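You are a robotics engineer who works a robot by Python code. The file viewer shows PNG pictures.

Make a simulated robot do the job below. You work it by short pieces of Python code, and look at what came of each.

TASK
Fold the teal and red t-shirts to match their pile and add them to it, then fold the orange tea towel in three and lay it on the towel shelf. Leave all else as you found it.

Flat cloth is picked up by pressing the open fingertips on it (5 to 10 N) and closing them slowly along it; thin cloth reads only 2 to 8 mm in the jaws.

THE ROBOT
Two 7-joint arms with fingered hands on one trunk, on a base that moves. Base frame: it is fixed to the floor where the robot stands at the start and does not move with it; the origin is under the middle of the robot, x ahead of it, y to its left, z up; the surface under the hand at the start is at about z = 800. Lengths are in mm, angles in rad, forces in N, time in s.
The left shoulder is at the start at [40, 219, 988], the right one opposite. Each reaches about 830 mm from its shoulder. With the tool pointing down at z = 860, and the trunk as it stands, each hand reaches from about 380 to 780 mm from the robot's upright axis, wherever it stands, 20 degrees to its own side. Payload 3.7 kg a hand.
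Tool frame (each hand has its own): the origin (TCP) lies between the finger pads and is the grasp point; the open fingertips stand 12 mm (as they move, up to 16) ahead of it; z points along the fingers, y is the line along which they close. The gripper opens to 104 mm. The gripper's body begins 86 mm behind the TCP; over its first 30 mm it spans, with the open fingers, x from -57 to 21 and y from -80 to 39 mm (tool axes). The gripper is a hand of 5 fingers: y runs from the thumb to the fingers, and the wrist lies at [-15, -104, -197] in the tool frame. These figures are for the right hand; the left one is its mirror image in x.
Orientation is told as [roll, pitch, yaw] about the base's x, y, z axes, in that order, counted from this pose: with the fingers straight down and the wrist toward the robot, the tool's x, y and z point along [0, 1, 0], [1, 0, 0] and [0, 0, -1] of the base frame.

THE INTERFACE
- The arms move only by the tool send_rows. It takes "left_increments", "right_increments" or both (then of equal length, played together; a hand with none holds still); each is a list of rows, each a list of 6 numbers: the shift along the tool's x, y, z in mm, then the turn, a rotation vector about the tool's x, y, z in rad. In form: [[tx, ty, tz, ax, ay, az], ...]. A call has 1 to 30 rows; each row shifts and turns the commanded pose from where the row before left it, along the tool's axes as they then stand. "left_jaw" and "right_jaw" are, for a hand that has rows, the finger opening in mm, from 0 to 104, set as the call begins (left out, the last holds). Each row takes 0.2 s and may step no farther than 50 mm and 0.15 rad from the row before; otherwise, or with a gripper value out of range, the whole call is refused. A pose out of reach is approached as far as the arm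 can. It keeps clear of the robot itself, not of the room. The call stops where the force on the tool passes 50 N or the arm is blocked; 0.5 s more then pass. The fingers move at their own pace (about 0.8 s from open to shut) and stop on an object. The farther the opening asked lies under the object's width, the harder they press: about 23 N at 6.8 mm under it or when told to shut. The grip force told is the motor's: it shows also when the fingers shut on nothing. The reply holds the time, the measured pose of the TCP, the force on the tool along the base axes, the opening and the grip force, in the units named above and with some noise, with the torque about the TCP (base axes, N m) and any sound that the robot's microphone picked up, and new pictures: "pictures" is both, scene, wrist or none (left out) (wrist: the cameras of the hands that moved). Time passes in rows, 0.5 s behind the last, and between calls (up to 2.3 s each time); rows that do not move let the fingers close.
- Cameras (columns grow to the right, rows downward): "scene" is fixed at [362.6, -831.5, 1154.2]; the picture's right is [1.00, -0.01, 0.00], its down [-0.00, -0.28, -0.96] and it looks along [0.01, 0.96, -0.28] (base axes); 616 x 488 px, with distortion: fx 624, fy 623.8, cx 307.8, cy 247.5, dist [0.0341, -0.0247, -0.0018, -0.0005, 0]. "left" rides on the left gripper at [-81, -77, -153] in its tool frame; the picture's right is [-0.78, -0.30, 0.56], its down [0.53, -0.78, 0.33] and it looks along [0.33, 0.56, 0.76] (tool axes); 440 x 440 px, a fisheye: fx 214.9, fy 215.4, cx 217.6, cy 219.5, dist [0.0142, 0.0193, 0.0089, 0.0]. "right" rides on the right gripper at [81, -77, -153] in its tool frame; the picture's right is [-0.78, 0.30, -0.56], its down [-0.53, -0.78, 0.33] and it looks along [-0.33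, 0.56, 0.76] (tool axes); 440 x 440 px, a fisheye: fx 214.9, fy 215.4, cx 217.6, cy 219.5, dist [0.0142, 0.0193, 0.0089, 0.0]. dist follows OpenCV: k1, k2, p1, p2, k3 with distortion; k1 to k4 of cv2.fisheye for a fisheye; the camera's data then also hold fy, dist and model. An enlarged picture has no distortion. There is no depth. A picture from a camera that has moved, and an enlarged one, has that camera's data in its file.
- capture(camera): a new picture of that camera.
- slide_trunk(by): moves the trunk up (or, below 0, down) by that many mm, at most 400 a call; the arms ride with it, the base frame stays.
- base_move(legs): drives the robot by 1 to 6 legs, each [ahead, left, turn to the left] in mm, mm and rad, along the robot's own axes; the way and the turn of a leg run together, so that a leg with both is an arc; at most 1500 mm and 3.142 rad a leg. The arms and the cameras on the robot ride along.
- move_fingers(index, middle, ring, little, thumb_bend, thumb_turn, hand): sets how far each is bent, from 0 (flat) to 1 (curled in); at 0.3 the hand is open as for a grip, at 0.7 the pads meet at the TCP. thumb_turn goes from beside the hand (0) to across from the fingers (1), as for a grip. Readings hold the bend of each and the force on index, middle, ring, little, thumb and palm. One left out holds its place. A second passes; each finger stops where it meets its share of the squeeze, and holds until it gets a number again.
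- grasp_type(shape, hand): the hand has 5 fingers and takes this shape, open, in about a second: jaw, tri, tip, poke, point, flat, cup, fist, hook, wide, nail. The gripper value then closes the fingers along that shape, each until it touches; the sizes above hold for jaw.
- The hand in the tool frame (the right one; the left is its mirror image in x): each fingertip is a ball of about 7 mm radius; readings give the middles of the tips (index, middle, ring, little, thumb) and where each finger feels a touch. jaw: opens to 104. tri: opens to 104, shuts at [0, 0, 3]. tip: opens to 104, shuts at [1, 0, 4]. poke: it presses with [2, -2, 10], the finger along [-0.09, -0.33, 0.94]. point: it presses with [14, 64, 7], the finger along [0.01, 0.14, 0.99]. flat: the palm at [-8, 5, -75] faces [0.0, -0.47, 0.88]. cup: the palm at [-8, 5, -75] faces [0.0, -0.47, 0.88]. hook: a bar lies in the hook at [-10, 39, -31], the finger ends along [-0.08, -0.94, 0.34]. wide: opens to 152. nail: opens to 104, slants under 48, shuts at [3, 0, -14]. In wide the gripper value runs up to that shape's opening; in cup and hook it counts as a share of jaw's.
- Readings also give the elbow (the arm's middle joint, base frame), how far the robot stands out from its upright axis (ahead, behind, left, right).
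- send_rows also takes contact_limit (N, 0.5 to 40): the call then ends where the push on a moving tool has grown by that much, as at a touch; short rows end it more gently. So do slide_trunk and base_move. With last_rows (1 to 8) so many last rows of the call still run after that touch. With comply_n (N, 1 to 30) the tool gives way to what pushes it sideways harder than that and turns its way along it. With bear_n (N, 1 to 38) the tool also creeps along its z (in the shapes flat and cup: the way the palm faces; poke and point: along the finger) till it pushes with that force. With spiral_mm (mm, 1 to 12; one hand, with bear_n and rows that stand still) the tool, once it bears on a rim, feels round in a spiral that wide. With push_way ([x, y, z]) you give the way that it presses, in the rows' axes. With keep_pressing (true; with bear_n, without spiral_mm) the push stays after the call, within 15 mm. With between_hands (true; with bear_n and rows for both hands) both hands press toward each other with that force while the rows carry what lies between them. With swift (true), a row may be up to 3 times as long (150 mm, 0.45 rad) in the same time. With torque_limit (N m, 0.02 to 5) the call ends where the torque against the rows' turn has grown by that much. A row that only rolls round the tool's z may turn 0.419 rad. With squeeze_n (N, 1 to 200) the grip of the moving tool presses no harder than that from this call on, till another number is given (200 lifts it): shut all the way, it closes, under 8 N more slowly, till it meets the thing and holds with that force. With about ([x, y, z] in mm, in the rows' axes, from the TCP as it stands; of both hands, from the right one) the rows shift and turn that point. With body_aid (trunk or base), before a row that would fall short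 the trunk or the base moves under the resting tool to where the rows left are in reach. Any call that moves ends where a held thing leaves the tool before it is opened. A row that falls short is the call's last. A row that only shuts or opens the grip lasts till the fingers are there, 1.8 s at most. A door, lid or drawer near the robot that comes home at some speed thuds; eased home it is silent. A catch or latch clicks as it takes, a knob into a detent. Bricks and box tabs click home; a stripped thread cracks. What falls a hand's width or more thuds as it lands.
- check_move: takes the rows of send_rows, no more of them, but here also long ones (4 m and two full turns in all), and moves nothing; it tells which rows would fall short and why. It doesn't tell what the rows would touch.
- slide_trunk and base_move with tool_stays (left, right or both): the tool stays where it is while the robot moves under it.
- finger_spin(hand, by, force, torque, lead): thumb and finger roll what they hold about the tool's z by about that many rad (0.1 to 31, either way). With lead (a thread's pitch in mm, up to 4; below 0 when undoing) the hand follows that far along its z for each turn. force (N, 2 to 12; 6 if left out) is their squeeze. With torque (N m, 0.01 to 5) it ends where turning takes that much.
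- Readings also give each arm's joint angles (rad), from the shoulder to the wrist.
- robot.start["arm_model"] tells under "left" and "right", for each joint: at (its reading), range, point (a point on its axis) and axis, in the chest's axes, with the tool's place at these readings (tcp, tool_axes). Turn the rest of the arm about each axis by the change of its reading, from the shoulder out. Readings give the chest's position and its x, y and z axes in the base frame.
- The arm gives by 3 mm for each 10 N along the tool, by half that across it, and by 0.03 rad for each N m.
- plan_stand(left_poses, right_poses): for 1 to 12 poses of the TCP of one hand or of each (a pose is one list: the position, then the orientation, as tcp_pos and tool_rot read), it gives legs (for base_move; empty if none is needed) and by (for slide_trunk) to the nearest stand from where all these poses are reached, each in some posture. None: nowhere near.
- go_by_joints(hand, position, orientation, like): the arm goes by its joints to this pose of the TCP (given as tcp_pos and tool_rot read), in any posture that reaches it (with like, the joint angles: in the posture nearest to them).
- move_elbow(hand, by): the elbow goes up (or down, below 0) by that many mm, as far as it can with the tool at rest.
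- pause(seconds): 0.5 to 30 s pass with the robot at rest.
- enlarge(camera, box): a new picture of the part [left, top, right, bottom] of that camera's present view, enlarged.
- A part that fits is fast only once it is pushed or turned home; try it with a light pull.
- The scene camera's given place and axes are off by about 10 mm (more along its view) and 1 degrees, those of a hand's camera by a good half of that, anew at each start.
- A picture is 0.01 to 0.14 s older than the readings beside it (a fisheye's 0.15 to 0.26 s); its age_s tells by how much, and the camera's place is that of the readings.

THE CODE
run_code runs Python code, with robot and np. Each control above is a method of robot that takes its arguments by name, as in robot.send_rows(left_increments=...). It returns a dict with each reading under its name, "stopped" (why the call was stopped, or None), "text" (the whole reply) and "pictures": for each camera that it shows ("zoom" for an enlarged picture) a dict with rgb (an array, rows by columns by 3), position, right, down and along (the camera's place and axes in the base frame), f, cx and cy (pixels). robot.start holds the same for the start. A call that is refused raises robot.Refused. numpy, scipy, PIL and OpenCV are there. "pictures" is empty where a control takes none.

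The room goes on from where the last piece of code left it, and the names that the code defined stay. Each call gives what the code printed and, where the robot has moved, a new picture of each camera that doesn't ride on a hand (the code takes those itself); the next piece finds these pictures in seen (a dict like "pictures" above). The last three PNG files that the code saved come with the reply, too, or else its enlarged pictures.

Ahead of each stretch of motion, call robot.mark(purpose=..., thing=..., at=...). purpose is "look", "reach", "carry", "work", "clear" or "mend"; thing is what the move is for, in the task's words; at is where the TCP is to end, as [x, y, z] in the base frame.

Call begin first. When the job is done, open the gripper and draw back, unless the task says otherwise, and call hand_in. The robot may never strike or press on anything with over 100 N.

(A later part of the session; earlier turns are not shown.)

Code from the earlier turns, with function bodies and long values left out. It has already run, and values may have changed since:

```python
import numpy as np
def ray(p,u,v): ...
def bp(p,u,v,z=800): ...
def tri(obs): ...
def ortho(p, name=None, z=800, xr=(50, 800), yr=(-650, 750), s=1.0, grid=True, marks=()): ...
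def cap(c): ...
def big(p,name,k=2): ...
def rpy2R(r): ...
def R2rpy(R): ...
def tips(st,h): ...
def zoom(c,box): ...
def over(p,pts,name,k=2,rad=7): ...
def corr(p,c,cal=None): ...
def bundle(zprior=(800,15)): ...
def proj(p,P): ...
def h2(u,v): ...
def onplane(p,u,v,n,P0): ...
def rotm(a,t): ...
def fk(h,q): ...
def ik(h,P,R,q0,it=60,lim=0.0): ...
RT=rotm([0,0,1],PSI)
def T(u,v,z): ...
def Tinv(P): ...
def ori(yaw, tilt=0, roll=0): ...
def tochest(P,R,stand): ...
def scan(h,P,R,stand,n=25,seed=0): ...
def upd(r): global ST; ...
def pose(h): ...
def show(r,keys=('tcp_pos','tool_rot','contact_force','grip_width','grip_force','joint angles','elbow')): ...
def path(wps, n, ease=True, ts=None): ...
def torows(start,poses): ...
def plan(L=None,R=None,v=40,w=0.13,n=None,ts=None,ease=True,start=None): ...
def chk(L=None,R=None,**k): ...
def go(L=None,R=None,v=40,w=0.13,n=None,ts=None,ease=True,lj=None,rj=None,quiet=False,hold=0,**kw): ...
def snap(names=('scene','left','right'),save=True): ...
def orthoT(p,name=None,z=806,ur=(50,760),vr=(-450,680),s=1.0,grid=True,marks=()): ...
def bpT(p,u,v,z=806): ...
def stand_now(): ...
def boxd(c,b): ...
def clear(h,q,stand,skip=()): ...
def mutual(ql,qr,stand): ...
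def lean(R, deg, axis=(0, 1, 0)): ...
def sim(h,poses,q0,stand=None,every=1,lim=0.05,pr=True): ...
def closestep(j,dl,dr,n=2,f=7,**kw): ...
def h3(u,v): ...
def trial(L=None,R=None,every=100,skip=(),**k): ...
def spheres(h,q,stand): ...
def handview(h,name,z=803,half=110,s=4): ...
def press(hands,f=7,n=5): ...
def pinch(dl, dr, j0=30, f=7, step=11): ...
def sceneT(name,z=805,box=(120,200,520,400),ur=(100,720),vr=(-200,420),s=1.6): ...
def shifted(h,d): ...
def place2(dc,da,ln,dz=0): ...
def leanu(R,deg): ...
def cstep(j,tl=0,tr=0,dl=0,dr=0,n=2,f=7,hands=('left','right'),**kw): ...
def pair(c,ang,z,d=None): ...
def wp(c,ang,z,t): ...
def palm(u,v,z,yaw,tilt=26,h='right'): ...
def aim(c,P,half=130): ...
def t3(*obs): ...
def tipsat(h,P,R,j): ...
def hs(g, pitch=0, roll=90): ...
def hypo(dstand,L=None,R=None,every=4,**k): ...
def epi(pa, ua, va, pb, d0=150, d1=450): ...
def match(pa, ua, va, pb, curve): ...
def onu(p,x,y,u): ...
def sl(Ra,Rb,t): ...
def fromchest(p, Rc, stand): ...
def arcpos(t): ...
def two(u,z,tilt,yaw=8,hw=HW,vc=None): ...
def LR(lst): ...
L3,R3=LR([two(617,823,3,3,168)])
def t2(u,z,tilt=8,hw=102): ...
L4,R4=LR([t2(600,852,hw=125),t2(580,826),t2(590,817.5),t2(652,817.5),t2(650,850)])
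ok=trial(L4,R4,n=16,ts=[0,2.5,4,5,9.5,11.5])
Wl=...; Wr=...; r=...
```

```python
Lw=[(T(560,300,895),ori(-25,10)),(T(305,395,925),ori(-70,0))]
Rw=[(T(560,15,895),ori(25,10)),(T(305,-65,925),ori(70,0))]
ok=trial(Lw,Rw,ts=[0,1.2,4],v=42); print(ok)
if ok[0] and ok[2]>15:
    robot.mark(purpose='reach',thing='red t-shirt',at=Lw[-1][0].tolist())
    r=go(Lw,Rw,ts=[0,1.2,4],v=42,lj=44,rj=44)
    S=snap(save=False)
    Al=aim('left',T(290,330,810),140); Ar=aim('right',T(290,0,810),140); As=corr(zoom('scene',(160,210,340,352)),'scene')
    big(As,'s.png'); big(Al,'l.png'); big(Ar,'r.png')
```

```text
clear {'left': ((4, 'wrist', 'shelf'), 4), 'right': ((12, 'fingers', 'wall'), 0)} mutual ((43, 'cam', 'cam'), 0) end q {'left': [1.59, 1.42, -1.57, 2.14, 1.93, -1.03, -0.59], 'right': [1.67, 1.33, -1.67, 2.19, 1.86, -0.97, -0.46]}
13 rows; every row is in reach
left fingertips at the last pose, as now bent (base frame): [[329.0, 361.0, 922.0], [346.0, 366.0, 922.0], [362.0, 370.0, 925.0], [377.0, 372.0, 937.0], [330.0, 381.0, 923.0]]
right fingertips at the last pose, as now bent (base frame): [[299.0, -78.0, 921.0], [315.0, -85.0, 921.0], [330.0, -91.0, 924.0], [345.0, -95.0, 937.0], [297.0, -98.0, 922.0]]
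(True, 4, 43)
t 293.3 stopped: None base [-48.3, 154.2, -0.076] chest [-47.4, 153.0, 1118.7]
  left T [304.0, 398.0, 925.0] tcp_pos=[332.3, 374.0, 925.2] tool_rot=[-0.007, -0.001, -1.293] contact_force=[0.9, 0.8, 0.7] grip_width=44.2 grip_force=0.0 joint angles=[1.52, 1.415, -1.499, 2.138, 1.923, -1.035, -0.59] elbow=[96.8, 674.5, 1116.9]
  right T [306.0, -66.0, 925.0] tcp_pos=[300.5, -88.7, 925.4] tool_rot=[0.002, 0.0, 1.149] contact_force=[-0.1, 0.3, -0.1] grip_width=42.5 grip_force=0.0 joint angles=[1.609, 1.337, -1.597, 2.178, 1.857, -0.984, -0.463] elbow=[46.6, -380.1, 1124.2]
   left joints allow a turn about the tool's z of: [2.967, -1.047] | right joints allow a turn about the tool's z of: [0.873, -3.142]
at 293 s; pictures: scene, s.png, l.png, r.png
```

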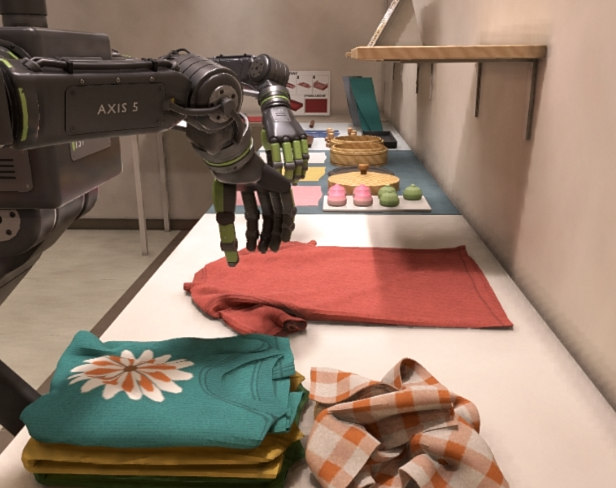

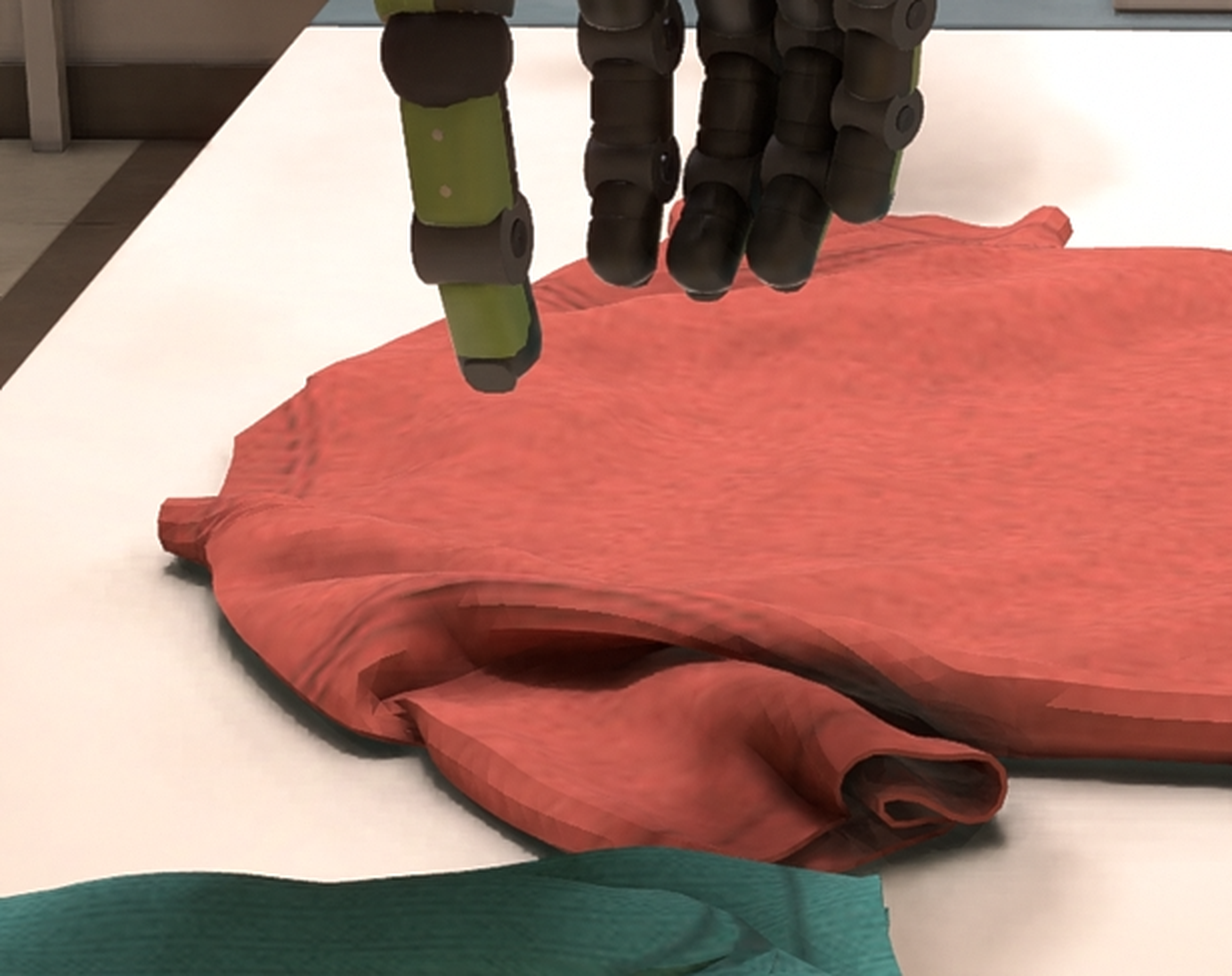

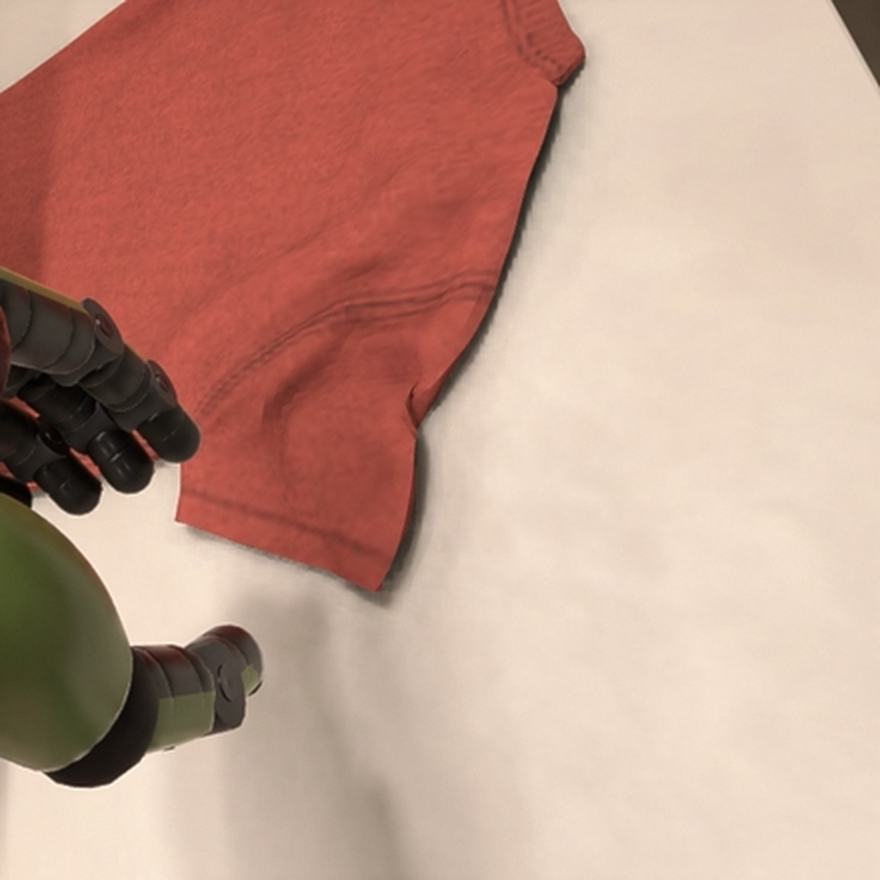

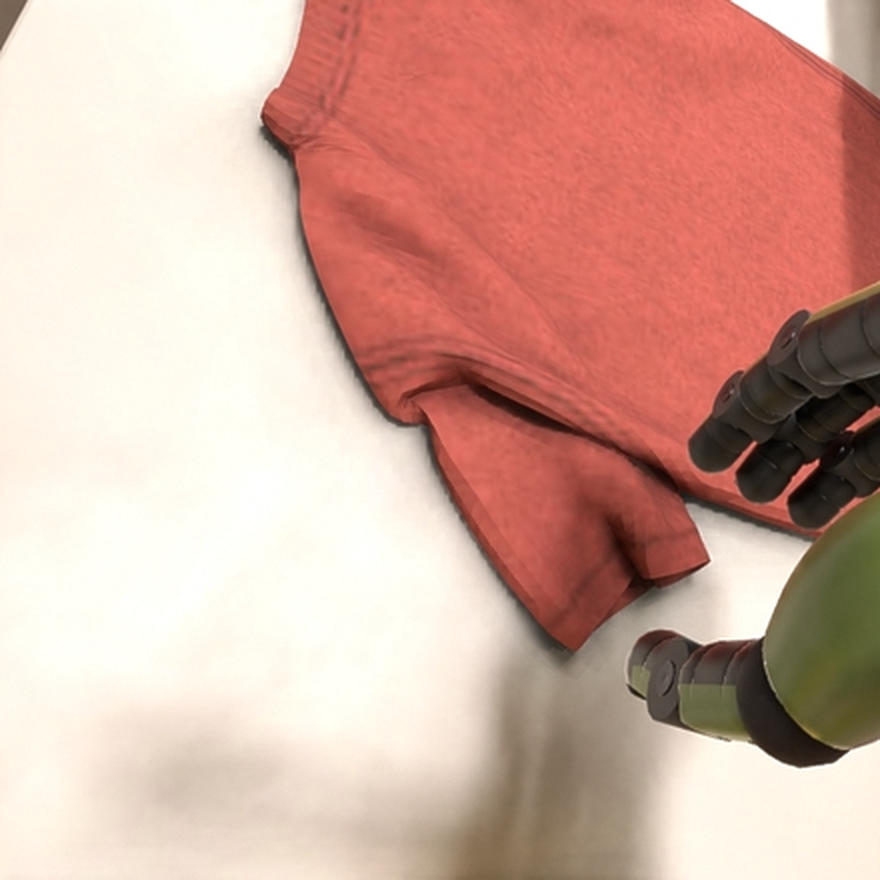

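```python
orthoT(S['left'],'l.png',z=808,ur=(130,450),vr=(100,480),s=2.6); orthoT(S['right'],'r.png',z=808,ur=(130,450),vr=(-160,220),s=2.6)
print('L tip',bpT(Al,378,591,806),'L low',bpT(Al,176,520,808),'Lneck',bpT(Al,585,52,806),bpT(Al,557,88,806))
print('R tip',bpT(Ar,574,651,806),'R low',t3((Ar,709,561),(As,1005,790)),'Rneck',bpT(Ar,262,112,810),bpT(Ar,297,150,806))
```

```text
L tip [294.1 393.7 806. ] L low [384.1 354.5 808. ] Lneck [182.1 186.9 806. ] [195.  199.1 806. ]
R tip [328.8 -77.8 806. ] R low (array([383.8, -36.1, 812.1]), [[-3.0, 1.0], [5.0, -5.0]]) Rneck [180.2 105.4 810. ] [194.4  97.8 806. ]
at 293 s; pictures: l.png, r.png
```

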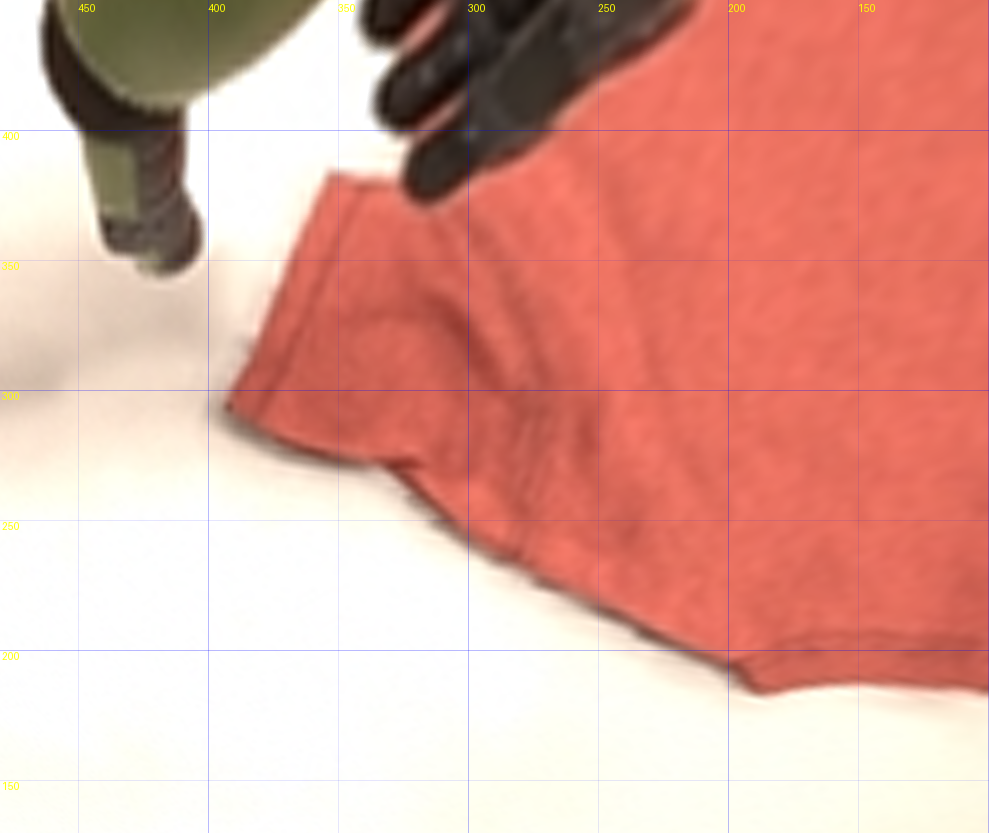

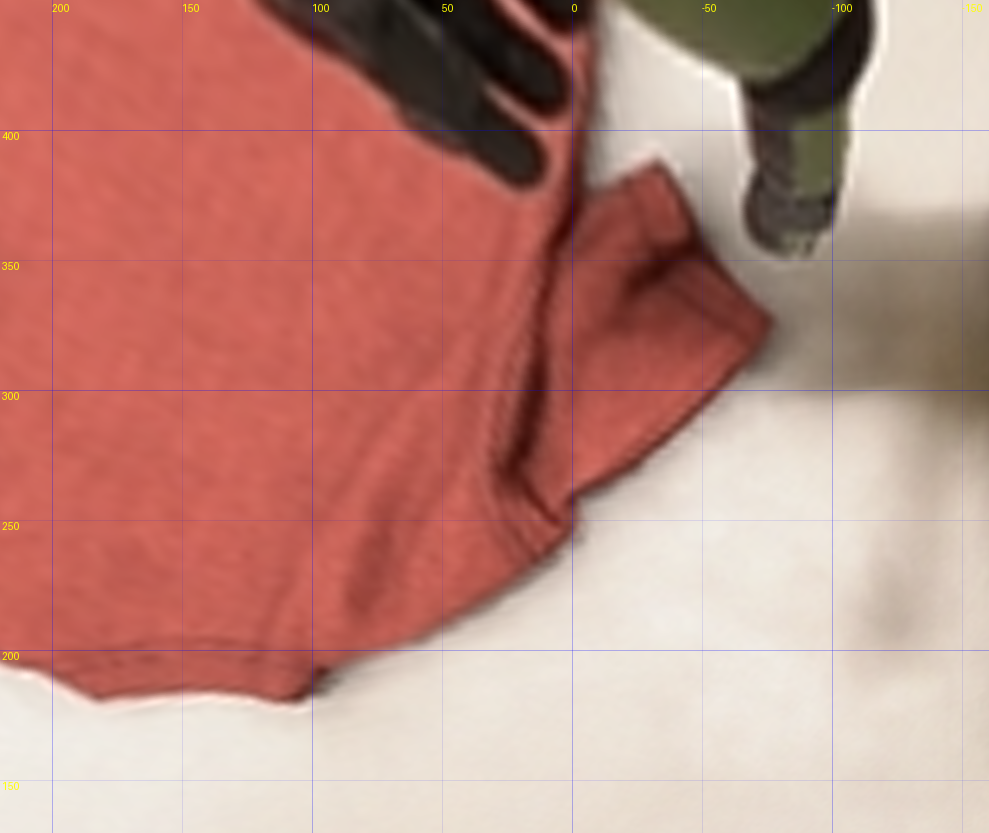

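```python
RLf=lean(ori(-80,0),-22); RRn=ori(68,3)
Lw=[(T(430,385,885),lean(ori(-75,5),-18)),(T(600,330,850),lean(ori(-80,0),-24)),(T(634,313,826),RLf)]
Rw=[(T(300,100,905),ori(70,5)),(T(306,310,870),ori(68,5)),(T(310,364,826),RRn)]
print(trial(Lw,Rw,ts=[0,2,4.3,5.6],v=42))
print(tipsat('left',*Lw[-1],38).tolist(),tipsat('right',*Rw[-1],40).tolist())
```

```text
clear {'left': ((34, 'wrist', 'shelf'), 8), 'right': ((76, 'knuckle', 'table'), 16)} mutual ((63, 'fore', 'knuckle'), 15) end q {'left': [1.33, 0.4, -1.43, 0.67, 2.05, -0.89, -1.54], 'right': [1.38, -0.04, -1.71, 1.61, 0.97, -0.85, 0.66]}
17 rows; every row is in reach
left fingertips at the last pose, as now bent (base frame): [[654.0, 232.0, 824.0], [670.0, 234.0, 830.0], [684.0, 235.0, 840.0], [693.0, 235.0, 857.0], [655.0, 292.0, 823.0]]
right fingertips at the last pose, as now bent (base frame): [[343.0, 368.0, 822.0], [358.0, 361.0, 822.0], [372.0, 354.0, 825.0], [387.0, 348.0, 838.0], [322.0, 313.0, 820.0]]
(True, 34, 63)
[[634.0, 286.0, 823.0], [650.0, 289.0, 828.0], [664.0, 292.0, 838.0], [671.0, 294.0, 859.0], [631.0, 339.0, 822.0]] [[315.0, 392.0, 824.0], [331.0, 386.0, 823.0], [346.0, 379.0, 827.0], [360.0, 373.0, 844.0], [300.0, 339.0, 822.0]]
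at 293 s; pictures: scene
```

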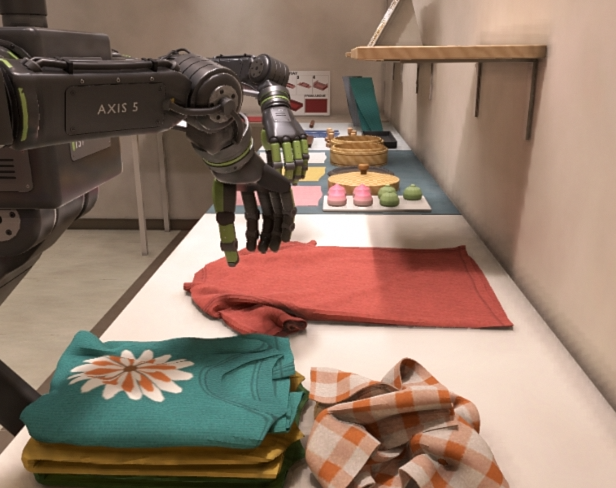

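```python
RLf=lean(ori(-80,0),-25)
Lw=[(T(430,385,880),lean(ori(-75,5),-20)),(T(596,330,848),lean(ori(-80,0),-27)),(T(631,311,826),RLf)]
ok=trial(Lw,Rw,ts=[0,2,4.3,5.6],v=42)
if ok[0] and ok[1]>25 and ok[2]>25:
    robot.mark(purpose='reach',thing='red t-shirt',at=Lw[-1][0].tolist())
    r=go(Lw,Rw,ts=[0,2,4.3,5.6],v=42,lj=38,rj=40)
    handview('left','l.png',z=806); handview('right','r.png',z=806)
```

```text
clear {'left': ((43, 'wrist', 'shelf'), 8), 'right': ((76, 'knuckle', 'table'), 16)} mutual ((65, 'fore', 'knuckle'), 15) end q {'left': [1.32, 0.46, -1.44, 0.79, 2.02, -0.81, -1.51], 'right': [1.38, -0.04, -1.71, 1.61, 0.97, -0.85, 0.66]}
17 rows; every row is in reach
left fingertips at the last pose, as now bent (base frame): [[651.0, 230.0, 824.0], [667.0, 232.0, 831.0], [681.0, 233.0, 842.0], [688.0, 233.0, 859.0], [653.0, 290.0, 823.0]]
right fingertips at the last pose, as now bent (base frame): [[343.0, 368.0, 822.0], [358.0, 361.0, 822.0], [372.0, 354.0, 825.0], [387.0, 348.0, 838.0], [322.0, 313.0, 820.0]]
t 297.9 stopped: None base [-48.3, 154.2, -0.076] chest [-43.9, 153.6, 1116.5]
  left T [632.0, 307.0, 828.0] tcp_pos=[653.0, 259.3, 828.3] tool_rot=[0.434, -0.074, -1.487] contact_force=[0.4, 0.2, 0.6] grip_width=37.9 grip_force=0.0 joint angles=[1.344, 0.476, -1.487, 0.838, 2.039, -0.777, -1.48] elbow=[301.0, 473.8, 1050.9]
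  right T [309.0, 365.0, 824.0] tcp_pos=[335.0, 340.7, 824.4] tool_rot=[0.001, -0.05, 1.119] contact_force=[-0.6, 0.0, -0.3] grip_width=41.3 grip_force=0.1 joint angles=[1.365, -0.031, -1.689, 1.625, 0.955, -0.876, 0.651] elbow=[287.8, -62.5, 1047.9]
   left joints allow a turn about the tool's z of: [0.349, -0.349] | right joints allow a turn about the tool's z of: [1.222, -1.396]
at 298 s; pictures: scene, l.png, r.png
```

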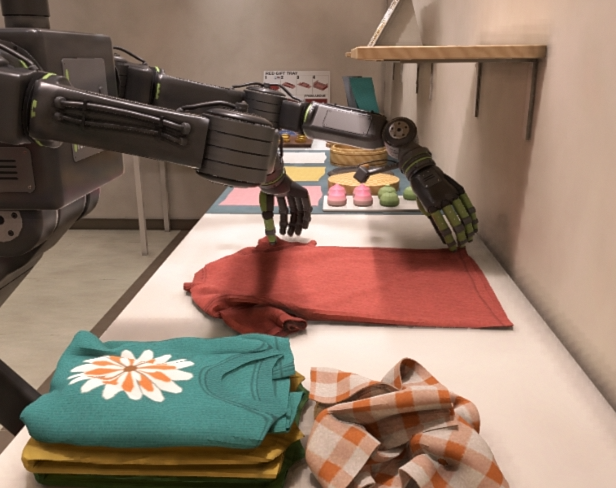

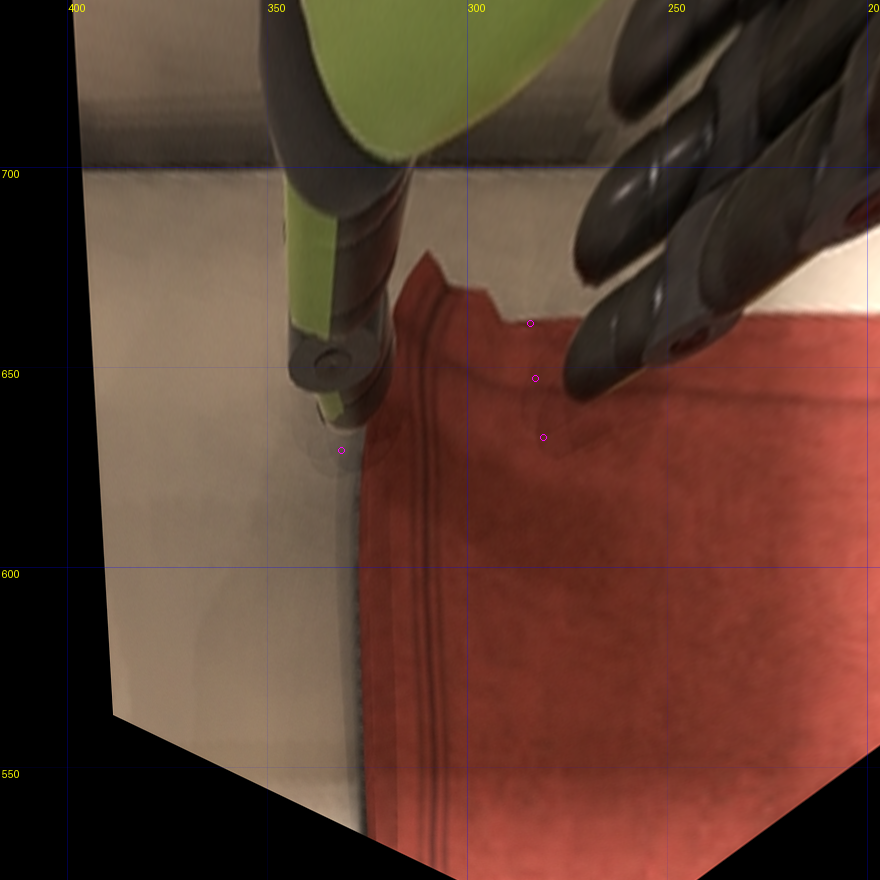

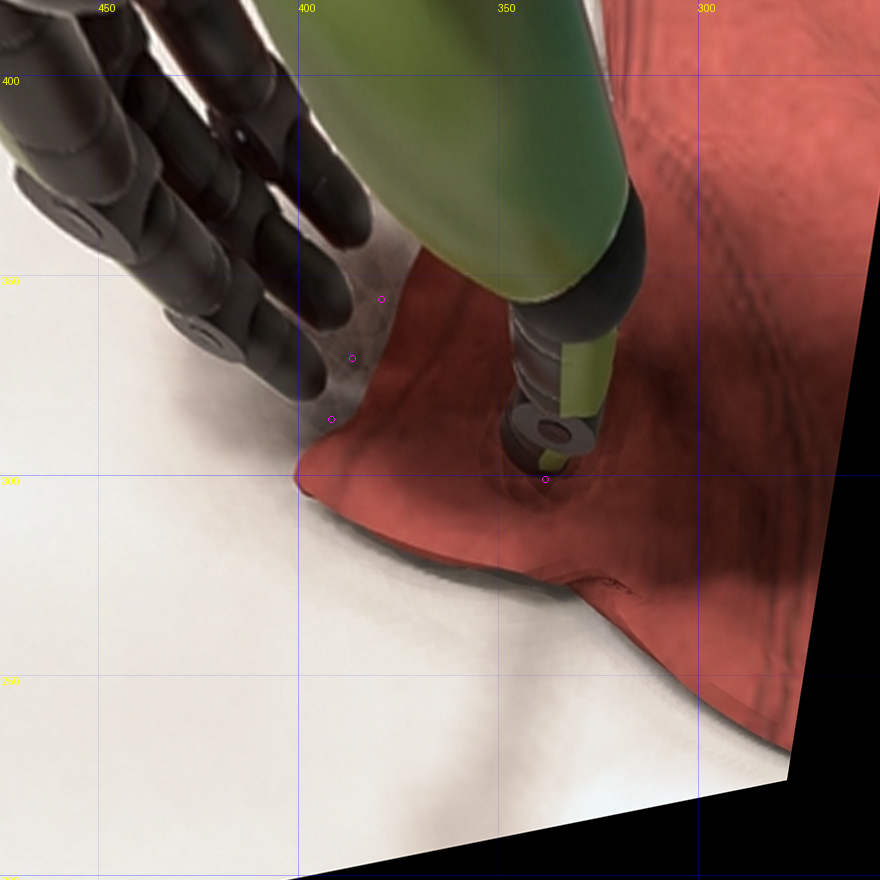

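```python
PL,RL=pose('left'); PR,RR=pose('right')
Lw=[(PL+RT@np.array([2,5,-10.]),RL)]; Rw=[(PR+RT@np.array([0,0,-7.]),ori(68,-3))]
r=go(Lw,Rw,n=2,quiet=True)
r=cstep(39,tl=2,n=3,f=7,squeeze_n=22)
for j in (29,19,9):
    r=cstep(j)
    if r['stopped']: break
r=cstep(0,n=3)
big(aim('left',pose('left')[0],60),'l.png'); big(aim('right',pose('right')[0],60),'r.png')
print(Tinv(pose('left')[0]),Tinv(pose('right')[0]))
```

```text
39 [('l', 6.1, [0.21, 0.06], 39.4, 0.0, [805.4, 811.9, 802.8]), ('r', 6.9, [0.12, -0.06], 30.4, 1.6, [801.5, 800.5, 805.5])] None
29 [('l', 8.4, [0.06, 0.05], 20.0, 0.0, [802.1, 809.3, 802.5]), ('r', 6.5, [0.17, -0.02], 27.7, 0.6, [801.0, 801.8, 805.8])] None
19 [('l', 7.8, [0.01, -0.02], 17.4, 0.1, [802.7, 810.9, 802.8]), ('r', 6.5, [0.05, 0.04], 13.3, 4.3, [802.1, 802.7, 806.4])] None
9 [('l', 7.3, [-0.09, 0.01], 7.4, 5.9, [801.3, 810.0, 804.2]), ('r', 6.8, [0.05, 0.01], 10.4, 8.3, [802.1, 801.7, 804.7])] None
0 [('l', 9.5, [-0.12, 0.08], 2.1, 21.9, [801.1, 811.6, 805.4]), ('r', 6.3, [0.1, -0.01], 6.3, 22.3, [800.2, 800.8, 803.3])] None
[639.32258275 310.83396723 815.1       ] [308.5086418  364.86642479 811.3       ]
at 306 s; pictures: scene, l.png, r.png
```

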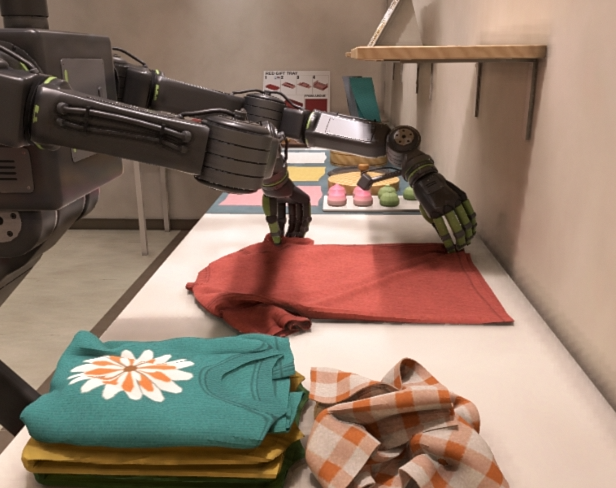

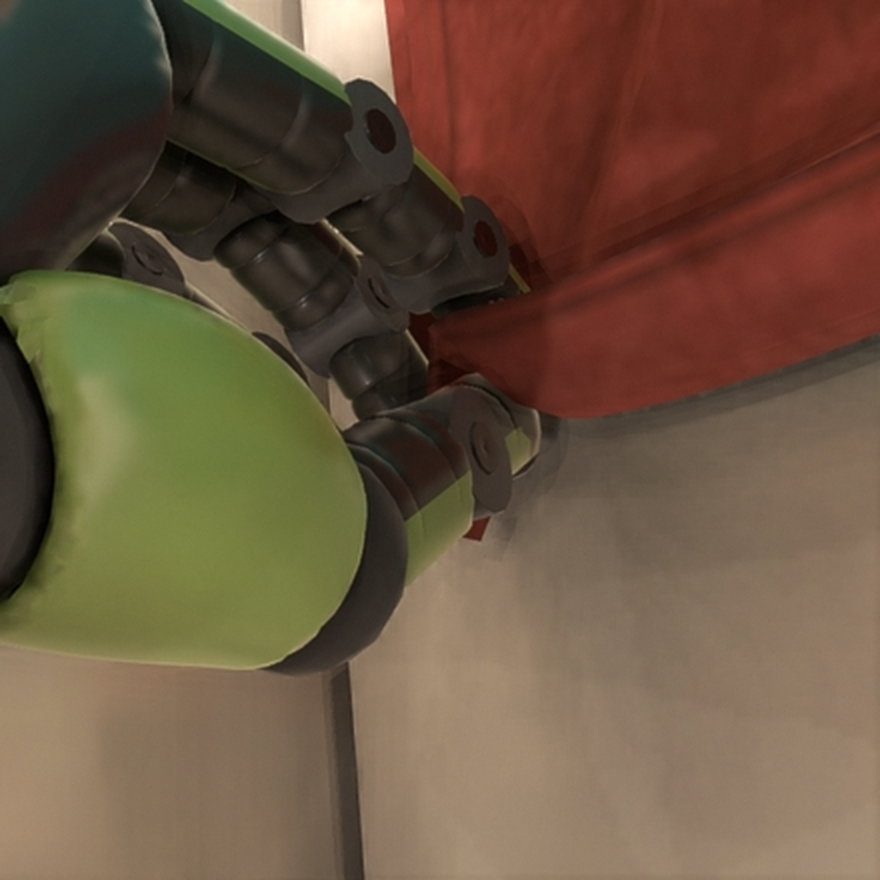

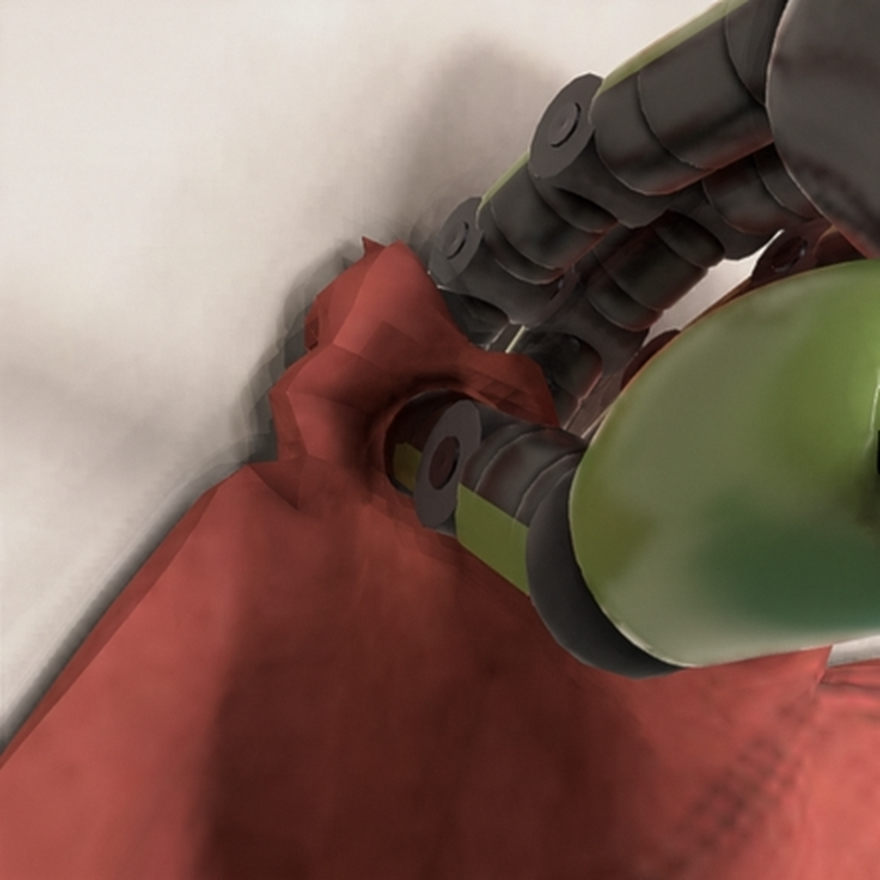

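```python
p=sceneT('s.png',z=806,ur=(130,720),vr=(-150,430),s=1.7)
Wl=corr(zoom('left',(0,0,440,440)),'left'); Wr=corr(zoom('right',(0,0,440,440)),'right')
orthoT(Wl,'l.png',z=806,ur=(450,720),vr=(-50,380),s=2.2); orthoT(Wr,'r.png',z=806,ur=(130,450),vr=(100,450),s=2.2)
```

```text
at 306 s; pictures: s.png, l.png, r.png
```

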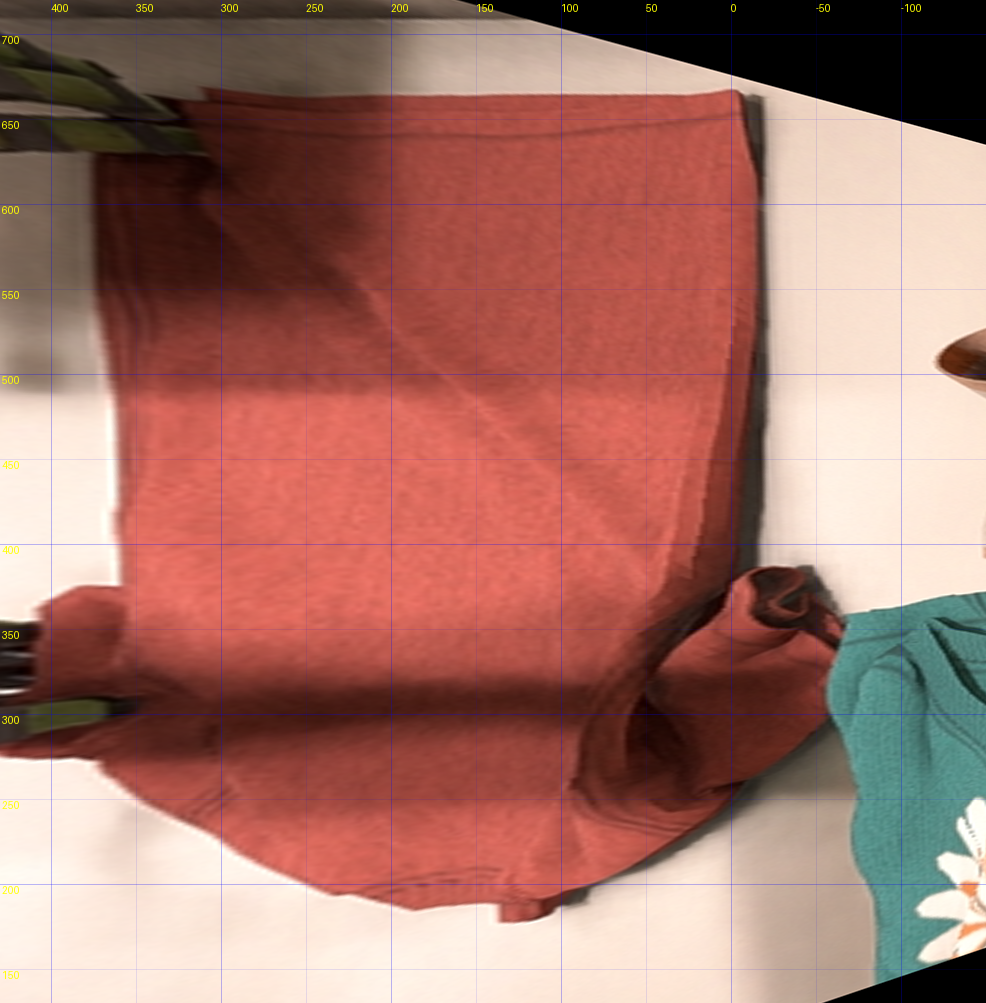

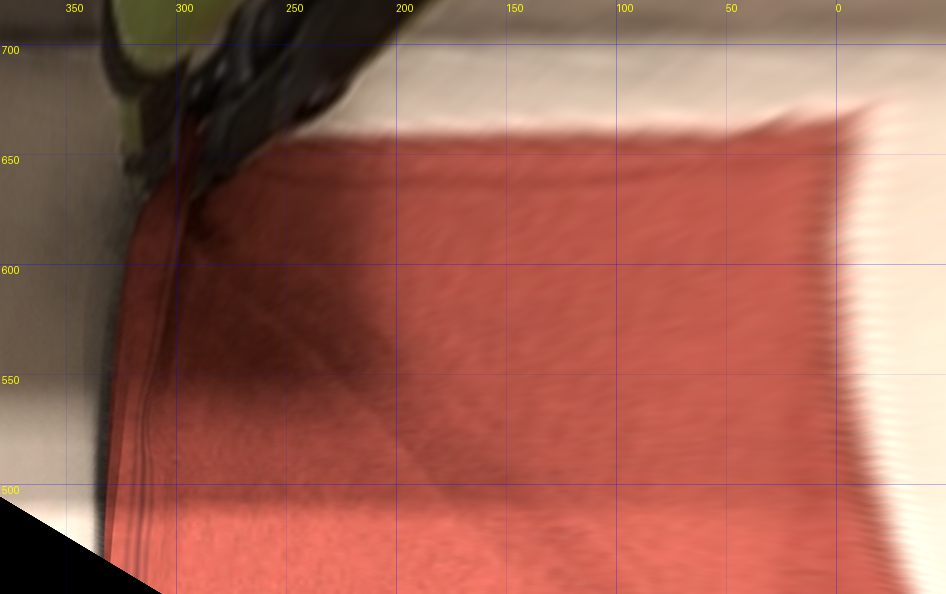

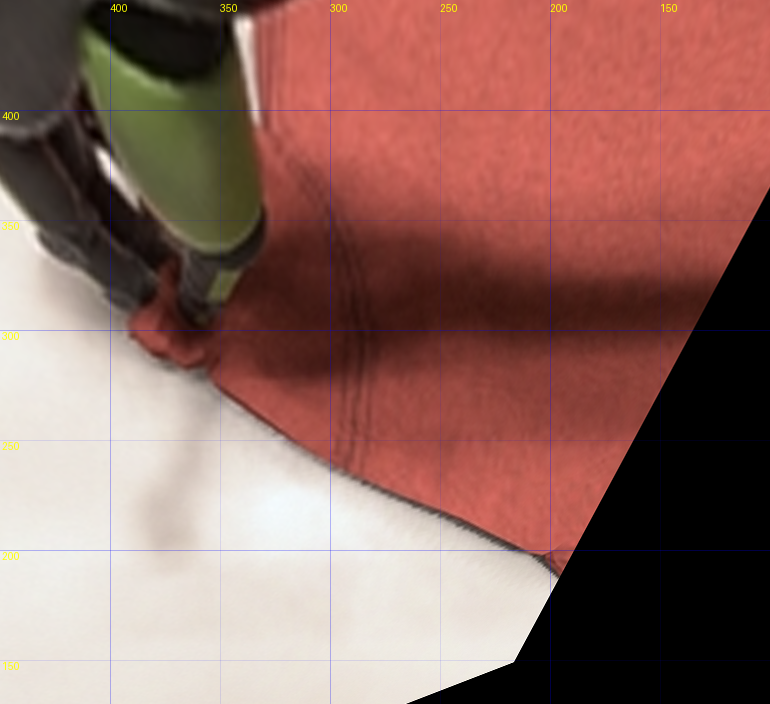

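```python
near=[(308,345,860,70,0),(308,290,905,74,5),(308,235,912,80,8),(308,178,875,85,6),(308,146,826,88,0)]
far=[(637,302,835,-80,2,-28),(635,280,852,-80,2,-31),(634,256,857,-82,2,-32),(634,233,845,-83,3,-31),(635,220,826,-84,5,-29)]
Rw=[(T(u,v,z),ori(y,t)) for u,v,z,y,t in near]; Lw=[(T(u,v,z),lean(ori(y,t),l)) for u,v,z,y,t,l in far]
ts=[0,1,2.2,3.2,4.3,5.4]
ok=trial(Lw,Rw,ts=ts,v=24); print(ok)
if ok[0] and ok[1]>20 and ok[2]>20:
    robot.mark(purpose='work',thing='red t-shirt',at=Rw[-1][0].tolist())
    r=go(Lw,Rw,ts=ts,v=24)
    big(corr(zoom('scene',(150,150,530,400)),'scene'),'s.png')
    Wl=corr(zoom('left',(0,0,440,440)),'left'); Wr=corr(zoom('right',(0,0,440,440)),'right')
    orthoT(Wl,'l.png',z=810,ur=(450,720),vr=(-50,380),s=2.2); orthoT(Wr,'r.png',z=810,ur=(130,450),vr=(0,350),s=2.2)
```

```text
clear {'left': ((40, 'fingers', 'wall'), 0), 'right': ((63, 'knuckle', 'table'), 0)} mutual ((53, 'fore', 'knuckle'), 3) end q {'left': [1.3, 0.33, -1.44, 0.79, 2.04, -0.71, -1.56], 'right': [1.32, 0.63, -1.6, 1.98, 1.45, -0.86, -0.22]}
18 rows; every row is in reach
left fingertips at the last pose, as now bent (base frame): [[642.0, 166.0, 812.0], [658.0, 171.0, 823.0], [672.0, 173.0, 832.0], [679.0, 174.0, 850.0], [647.0, 179.0, 817.0]]
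right fingertips at the last pose, as now bent (base frame): [[312.0, 132.0, 820.0], [330.0, 129.0, 820.0], [345.0, 123.0, 823.0], [361.0, 122.0, 836.0], [315.0, 116.0, 823.0]]
(True, 40, 53)
t 310.7 stopped: None base [-48.3, 154.2, -0.076] chest [-44.5, 152.0, 1115.6]
  left T [633.0, 221.0, 819.0] tcp_pos=[647.6, 173.9, 819.1] tool_rot=[0.503, -0.115, -1.602] contact_force=[0.3, -0.3, 0.3] grip_width=0.1 grip_force=10.5 joint angles=[1.286, 0.339, -1.407, 0.806, 1.988, -0.73, -1.552] elbow=[308.3, 431.8, 1033.2]
  right T [308.0, 144.0, 824.0] tcp_pos=[317.9, 121.2, 824.2] tool_rot=[0.0, 0.007, 1.461] contact_force=[0.4, 0.4, 0.3] grip_width=4.2 grip_force=21.9 joint angles=[1.244, 0.632, -1.501, 1.998, 1.407, -0.939, -0.218] elbow=[215.7, -258.3, 1031.8]
   left joints allow a turn about the tool's z of: [0.349, -0.349] | right joints allow a turn about the tool's z of: [2.793, -2.967]
at 311 s; pictures: scene, s.png, l.png, r.png
```

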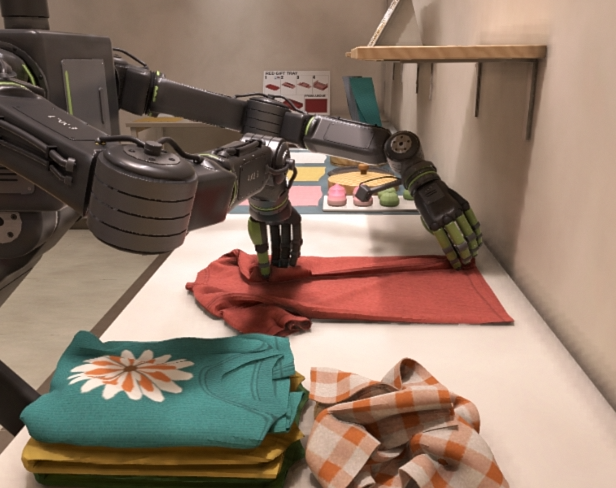

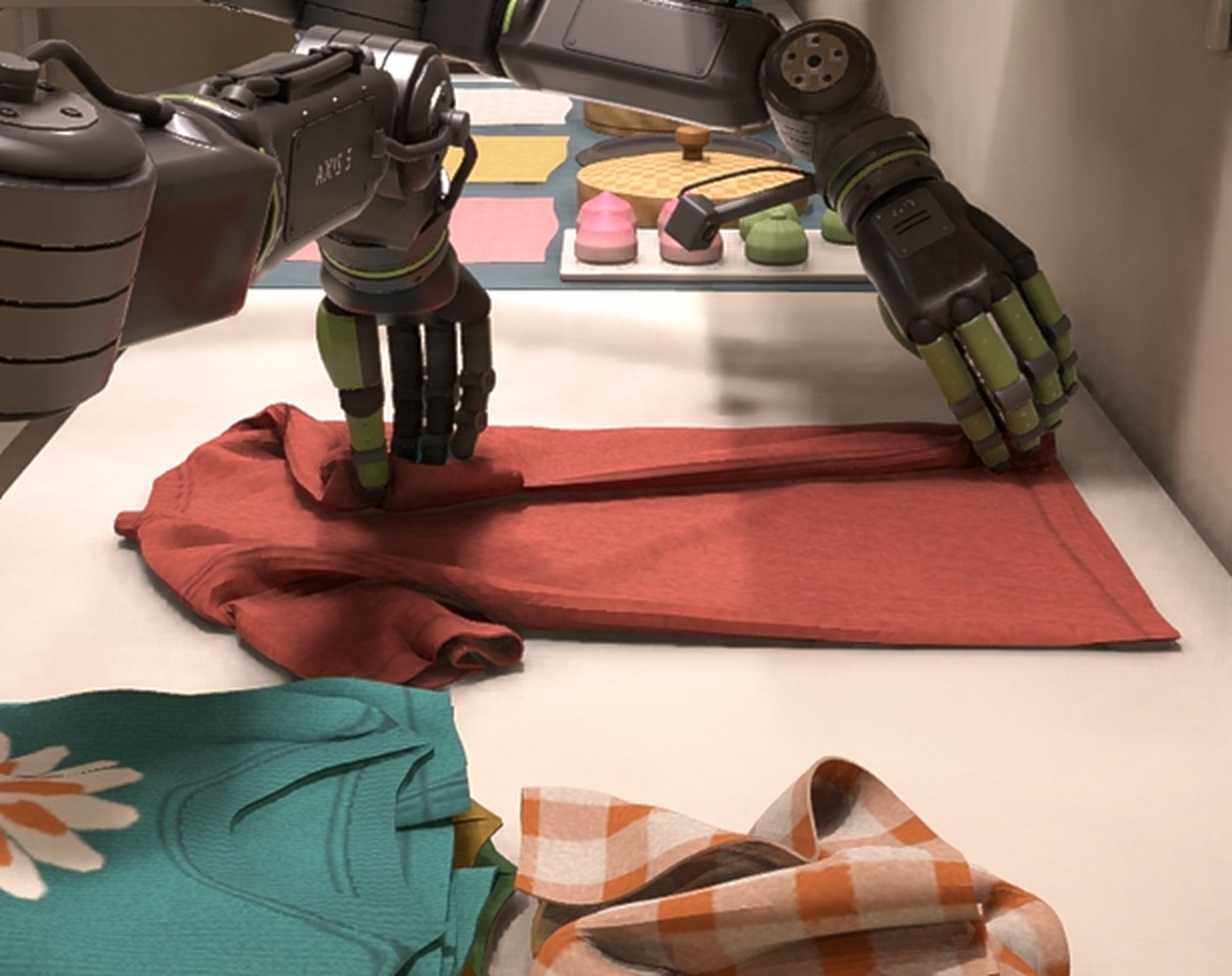

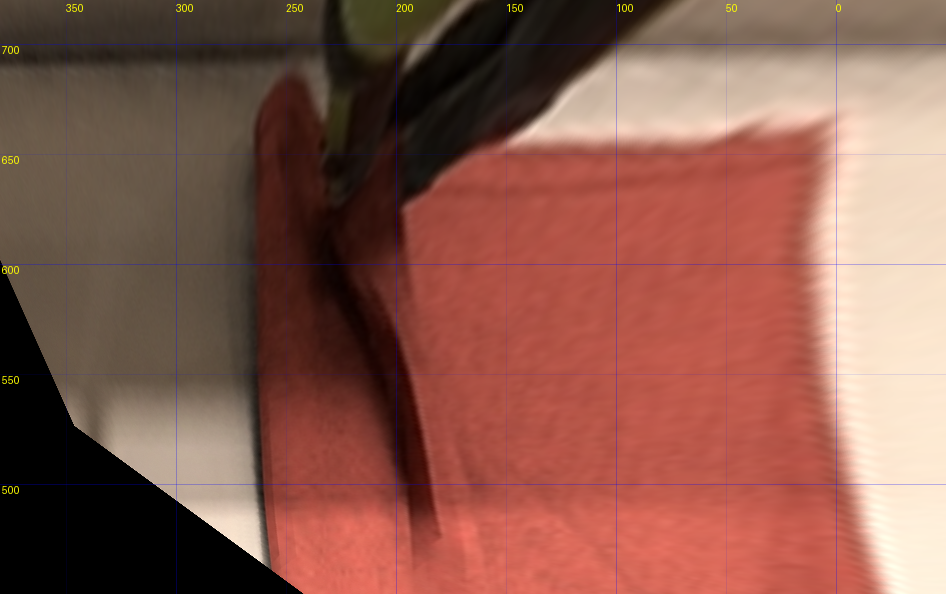

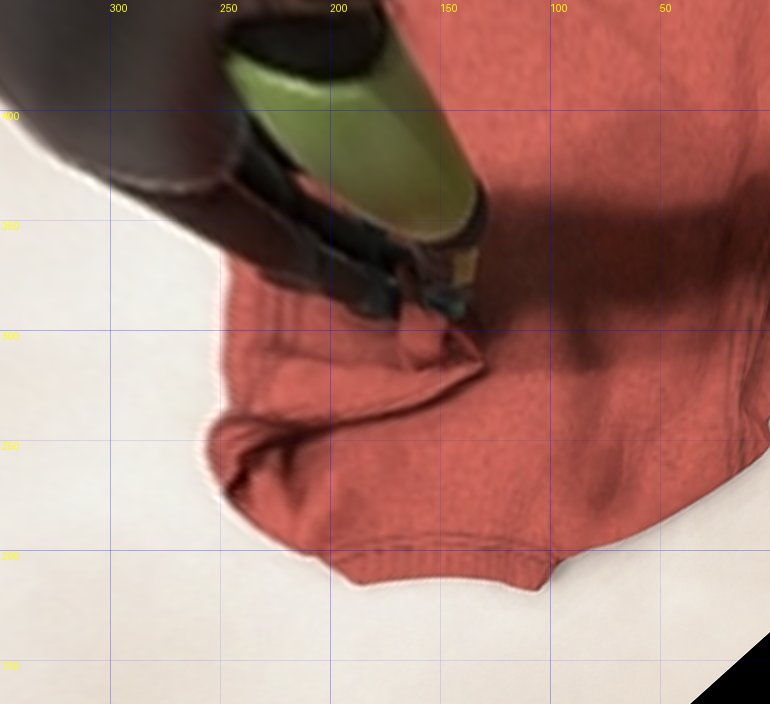

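```python
PL,RL=pose('left'); PR,RR=pose('right'); pl=Tinv(PL); pr=Tinv(PR)
RLs=lean(ori(-84,9),-29); RRs=ori(90,-7)
Lw=[(T(pl[0],pl[1]-12,821),RLs),(T(pl[0],152,821),RLs),(T(pl[0]-8,140,856),RLs)]
Rw=[(T(pr[0],pr[1]-13,824),RRs),(T(pr[0],68,823.5),RRs),(T(pr[0],58,865),RRs)]
ts=[0,1.3,6,8]
ok=trial(Lw,Rw,ts=ts,n=11); print(ok)
if ok[0] and ok[1]>20 and ok[2]>20:
    robot.mark(purpose='clear',thing='red t-shirt',at=Rw[-1][0].tolist())
    r=go(Lw,Rw,ts=ts,n=11,lj=26,rj=26)
    big(corr(zoom('scene',(150,150,530,400)),'scene'),'s.png')
    Wl=corr(zoom('left',(0,0,440,440)),'left'); Wr=corr(zoom('right',(0,0,440,440)),'right')
    orthoT(Wl,'l.png',z=810,ur=(450,720),vr=(-50,380),s=2.2); orthoT(Wr,'r.png',z=810,ur=(130,450),vr=(-100,300),s=2.2)
```

```text
clear {'left': ((51, 'fingers', 'wall'), 0), 'right': ((69, 'knuckle', 'table'), 5)} mutual ((145, 'cam', 'knuckle'), 9) end q {'left': [1.33, 0.24, -1.43, 0.84, 1.97, -0.67, -1.42], 'right': [1.35, 0.83, -1.46, 2.07, 1.61, -1.1, -0.38]}
11 rows; every row is in reach
left fingertips at the last pose, as now bent (base frame): [[629.0, 85.0, 849.0], [645.0, 89.0, 858.0], [658.0, 95.0, 869.0], [664.0, 97.0, 886.0], [635.0, 98.0, 853.0]]
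right fingertips at the last pose, as now bent (base frame): [[307.0, 46.0, 860.0], [324.0, 42.0, 861.0], [339.0, 37.0, 863.0], [355.0, 39.0, 876.0], [310.0, 31.0, 864.0]]
(True, 51, 145)
t 313.3 stopped: None base [-48.3, 154.2, -0.076] chest [-45.2, 151.1, 1115.7]
  left T [625.0, 140.0, 855.0] tcp_pos=[633.5, 93.3, 855.3] tool_rot=[0.508, -0.185, -1.625] contact_force=[-1.3, 0.0, 0.0] grip_width=25.6 grip_force=0.0 joint angles=[1.34, 0.239, -1.443, 0.848, 1.976, -0.663, -1.41] elbow=[317.4, 402.0, 1046.7]
  right T [306.0, 58.0, 865.0] tcp_pos=[309.8, 35.0, 864.9] tool_rot=[0.001, 0.121, 1.496] contact_force=[-0.6, 0.8, 0.2] grip_width=26.8 grip_force=0.0 joint angles=[1.36, 0.833, -1.463, 2.079, 1.604, -1.105, -0.374] elbow=[181.6, -305.1, 1072.3]
   left joints allow a turn about the tool's z of: [0.349, -0.349] | right joints allow a turn about the tool's z of: [2.793, -2.967]
at 313 s; pictures: scene, s.png, l.png, r.png
```

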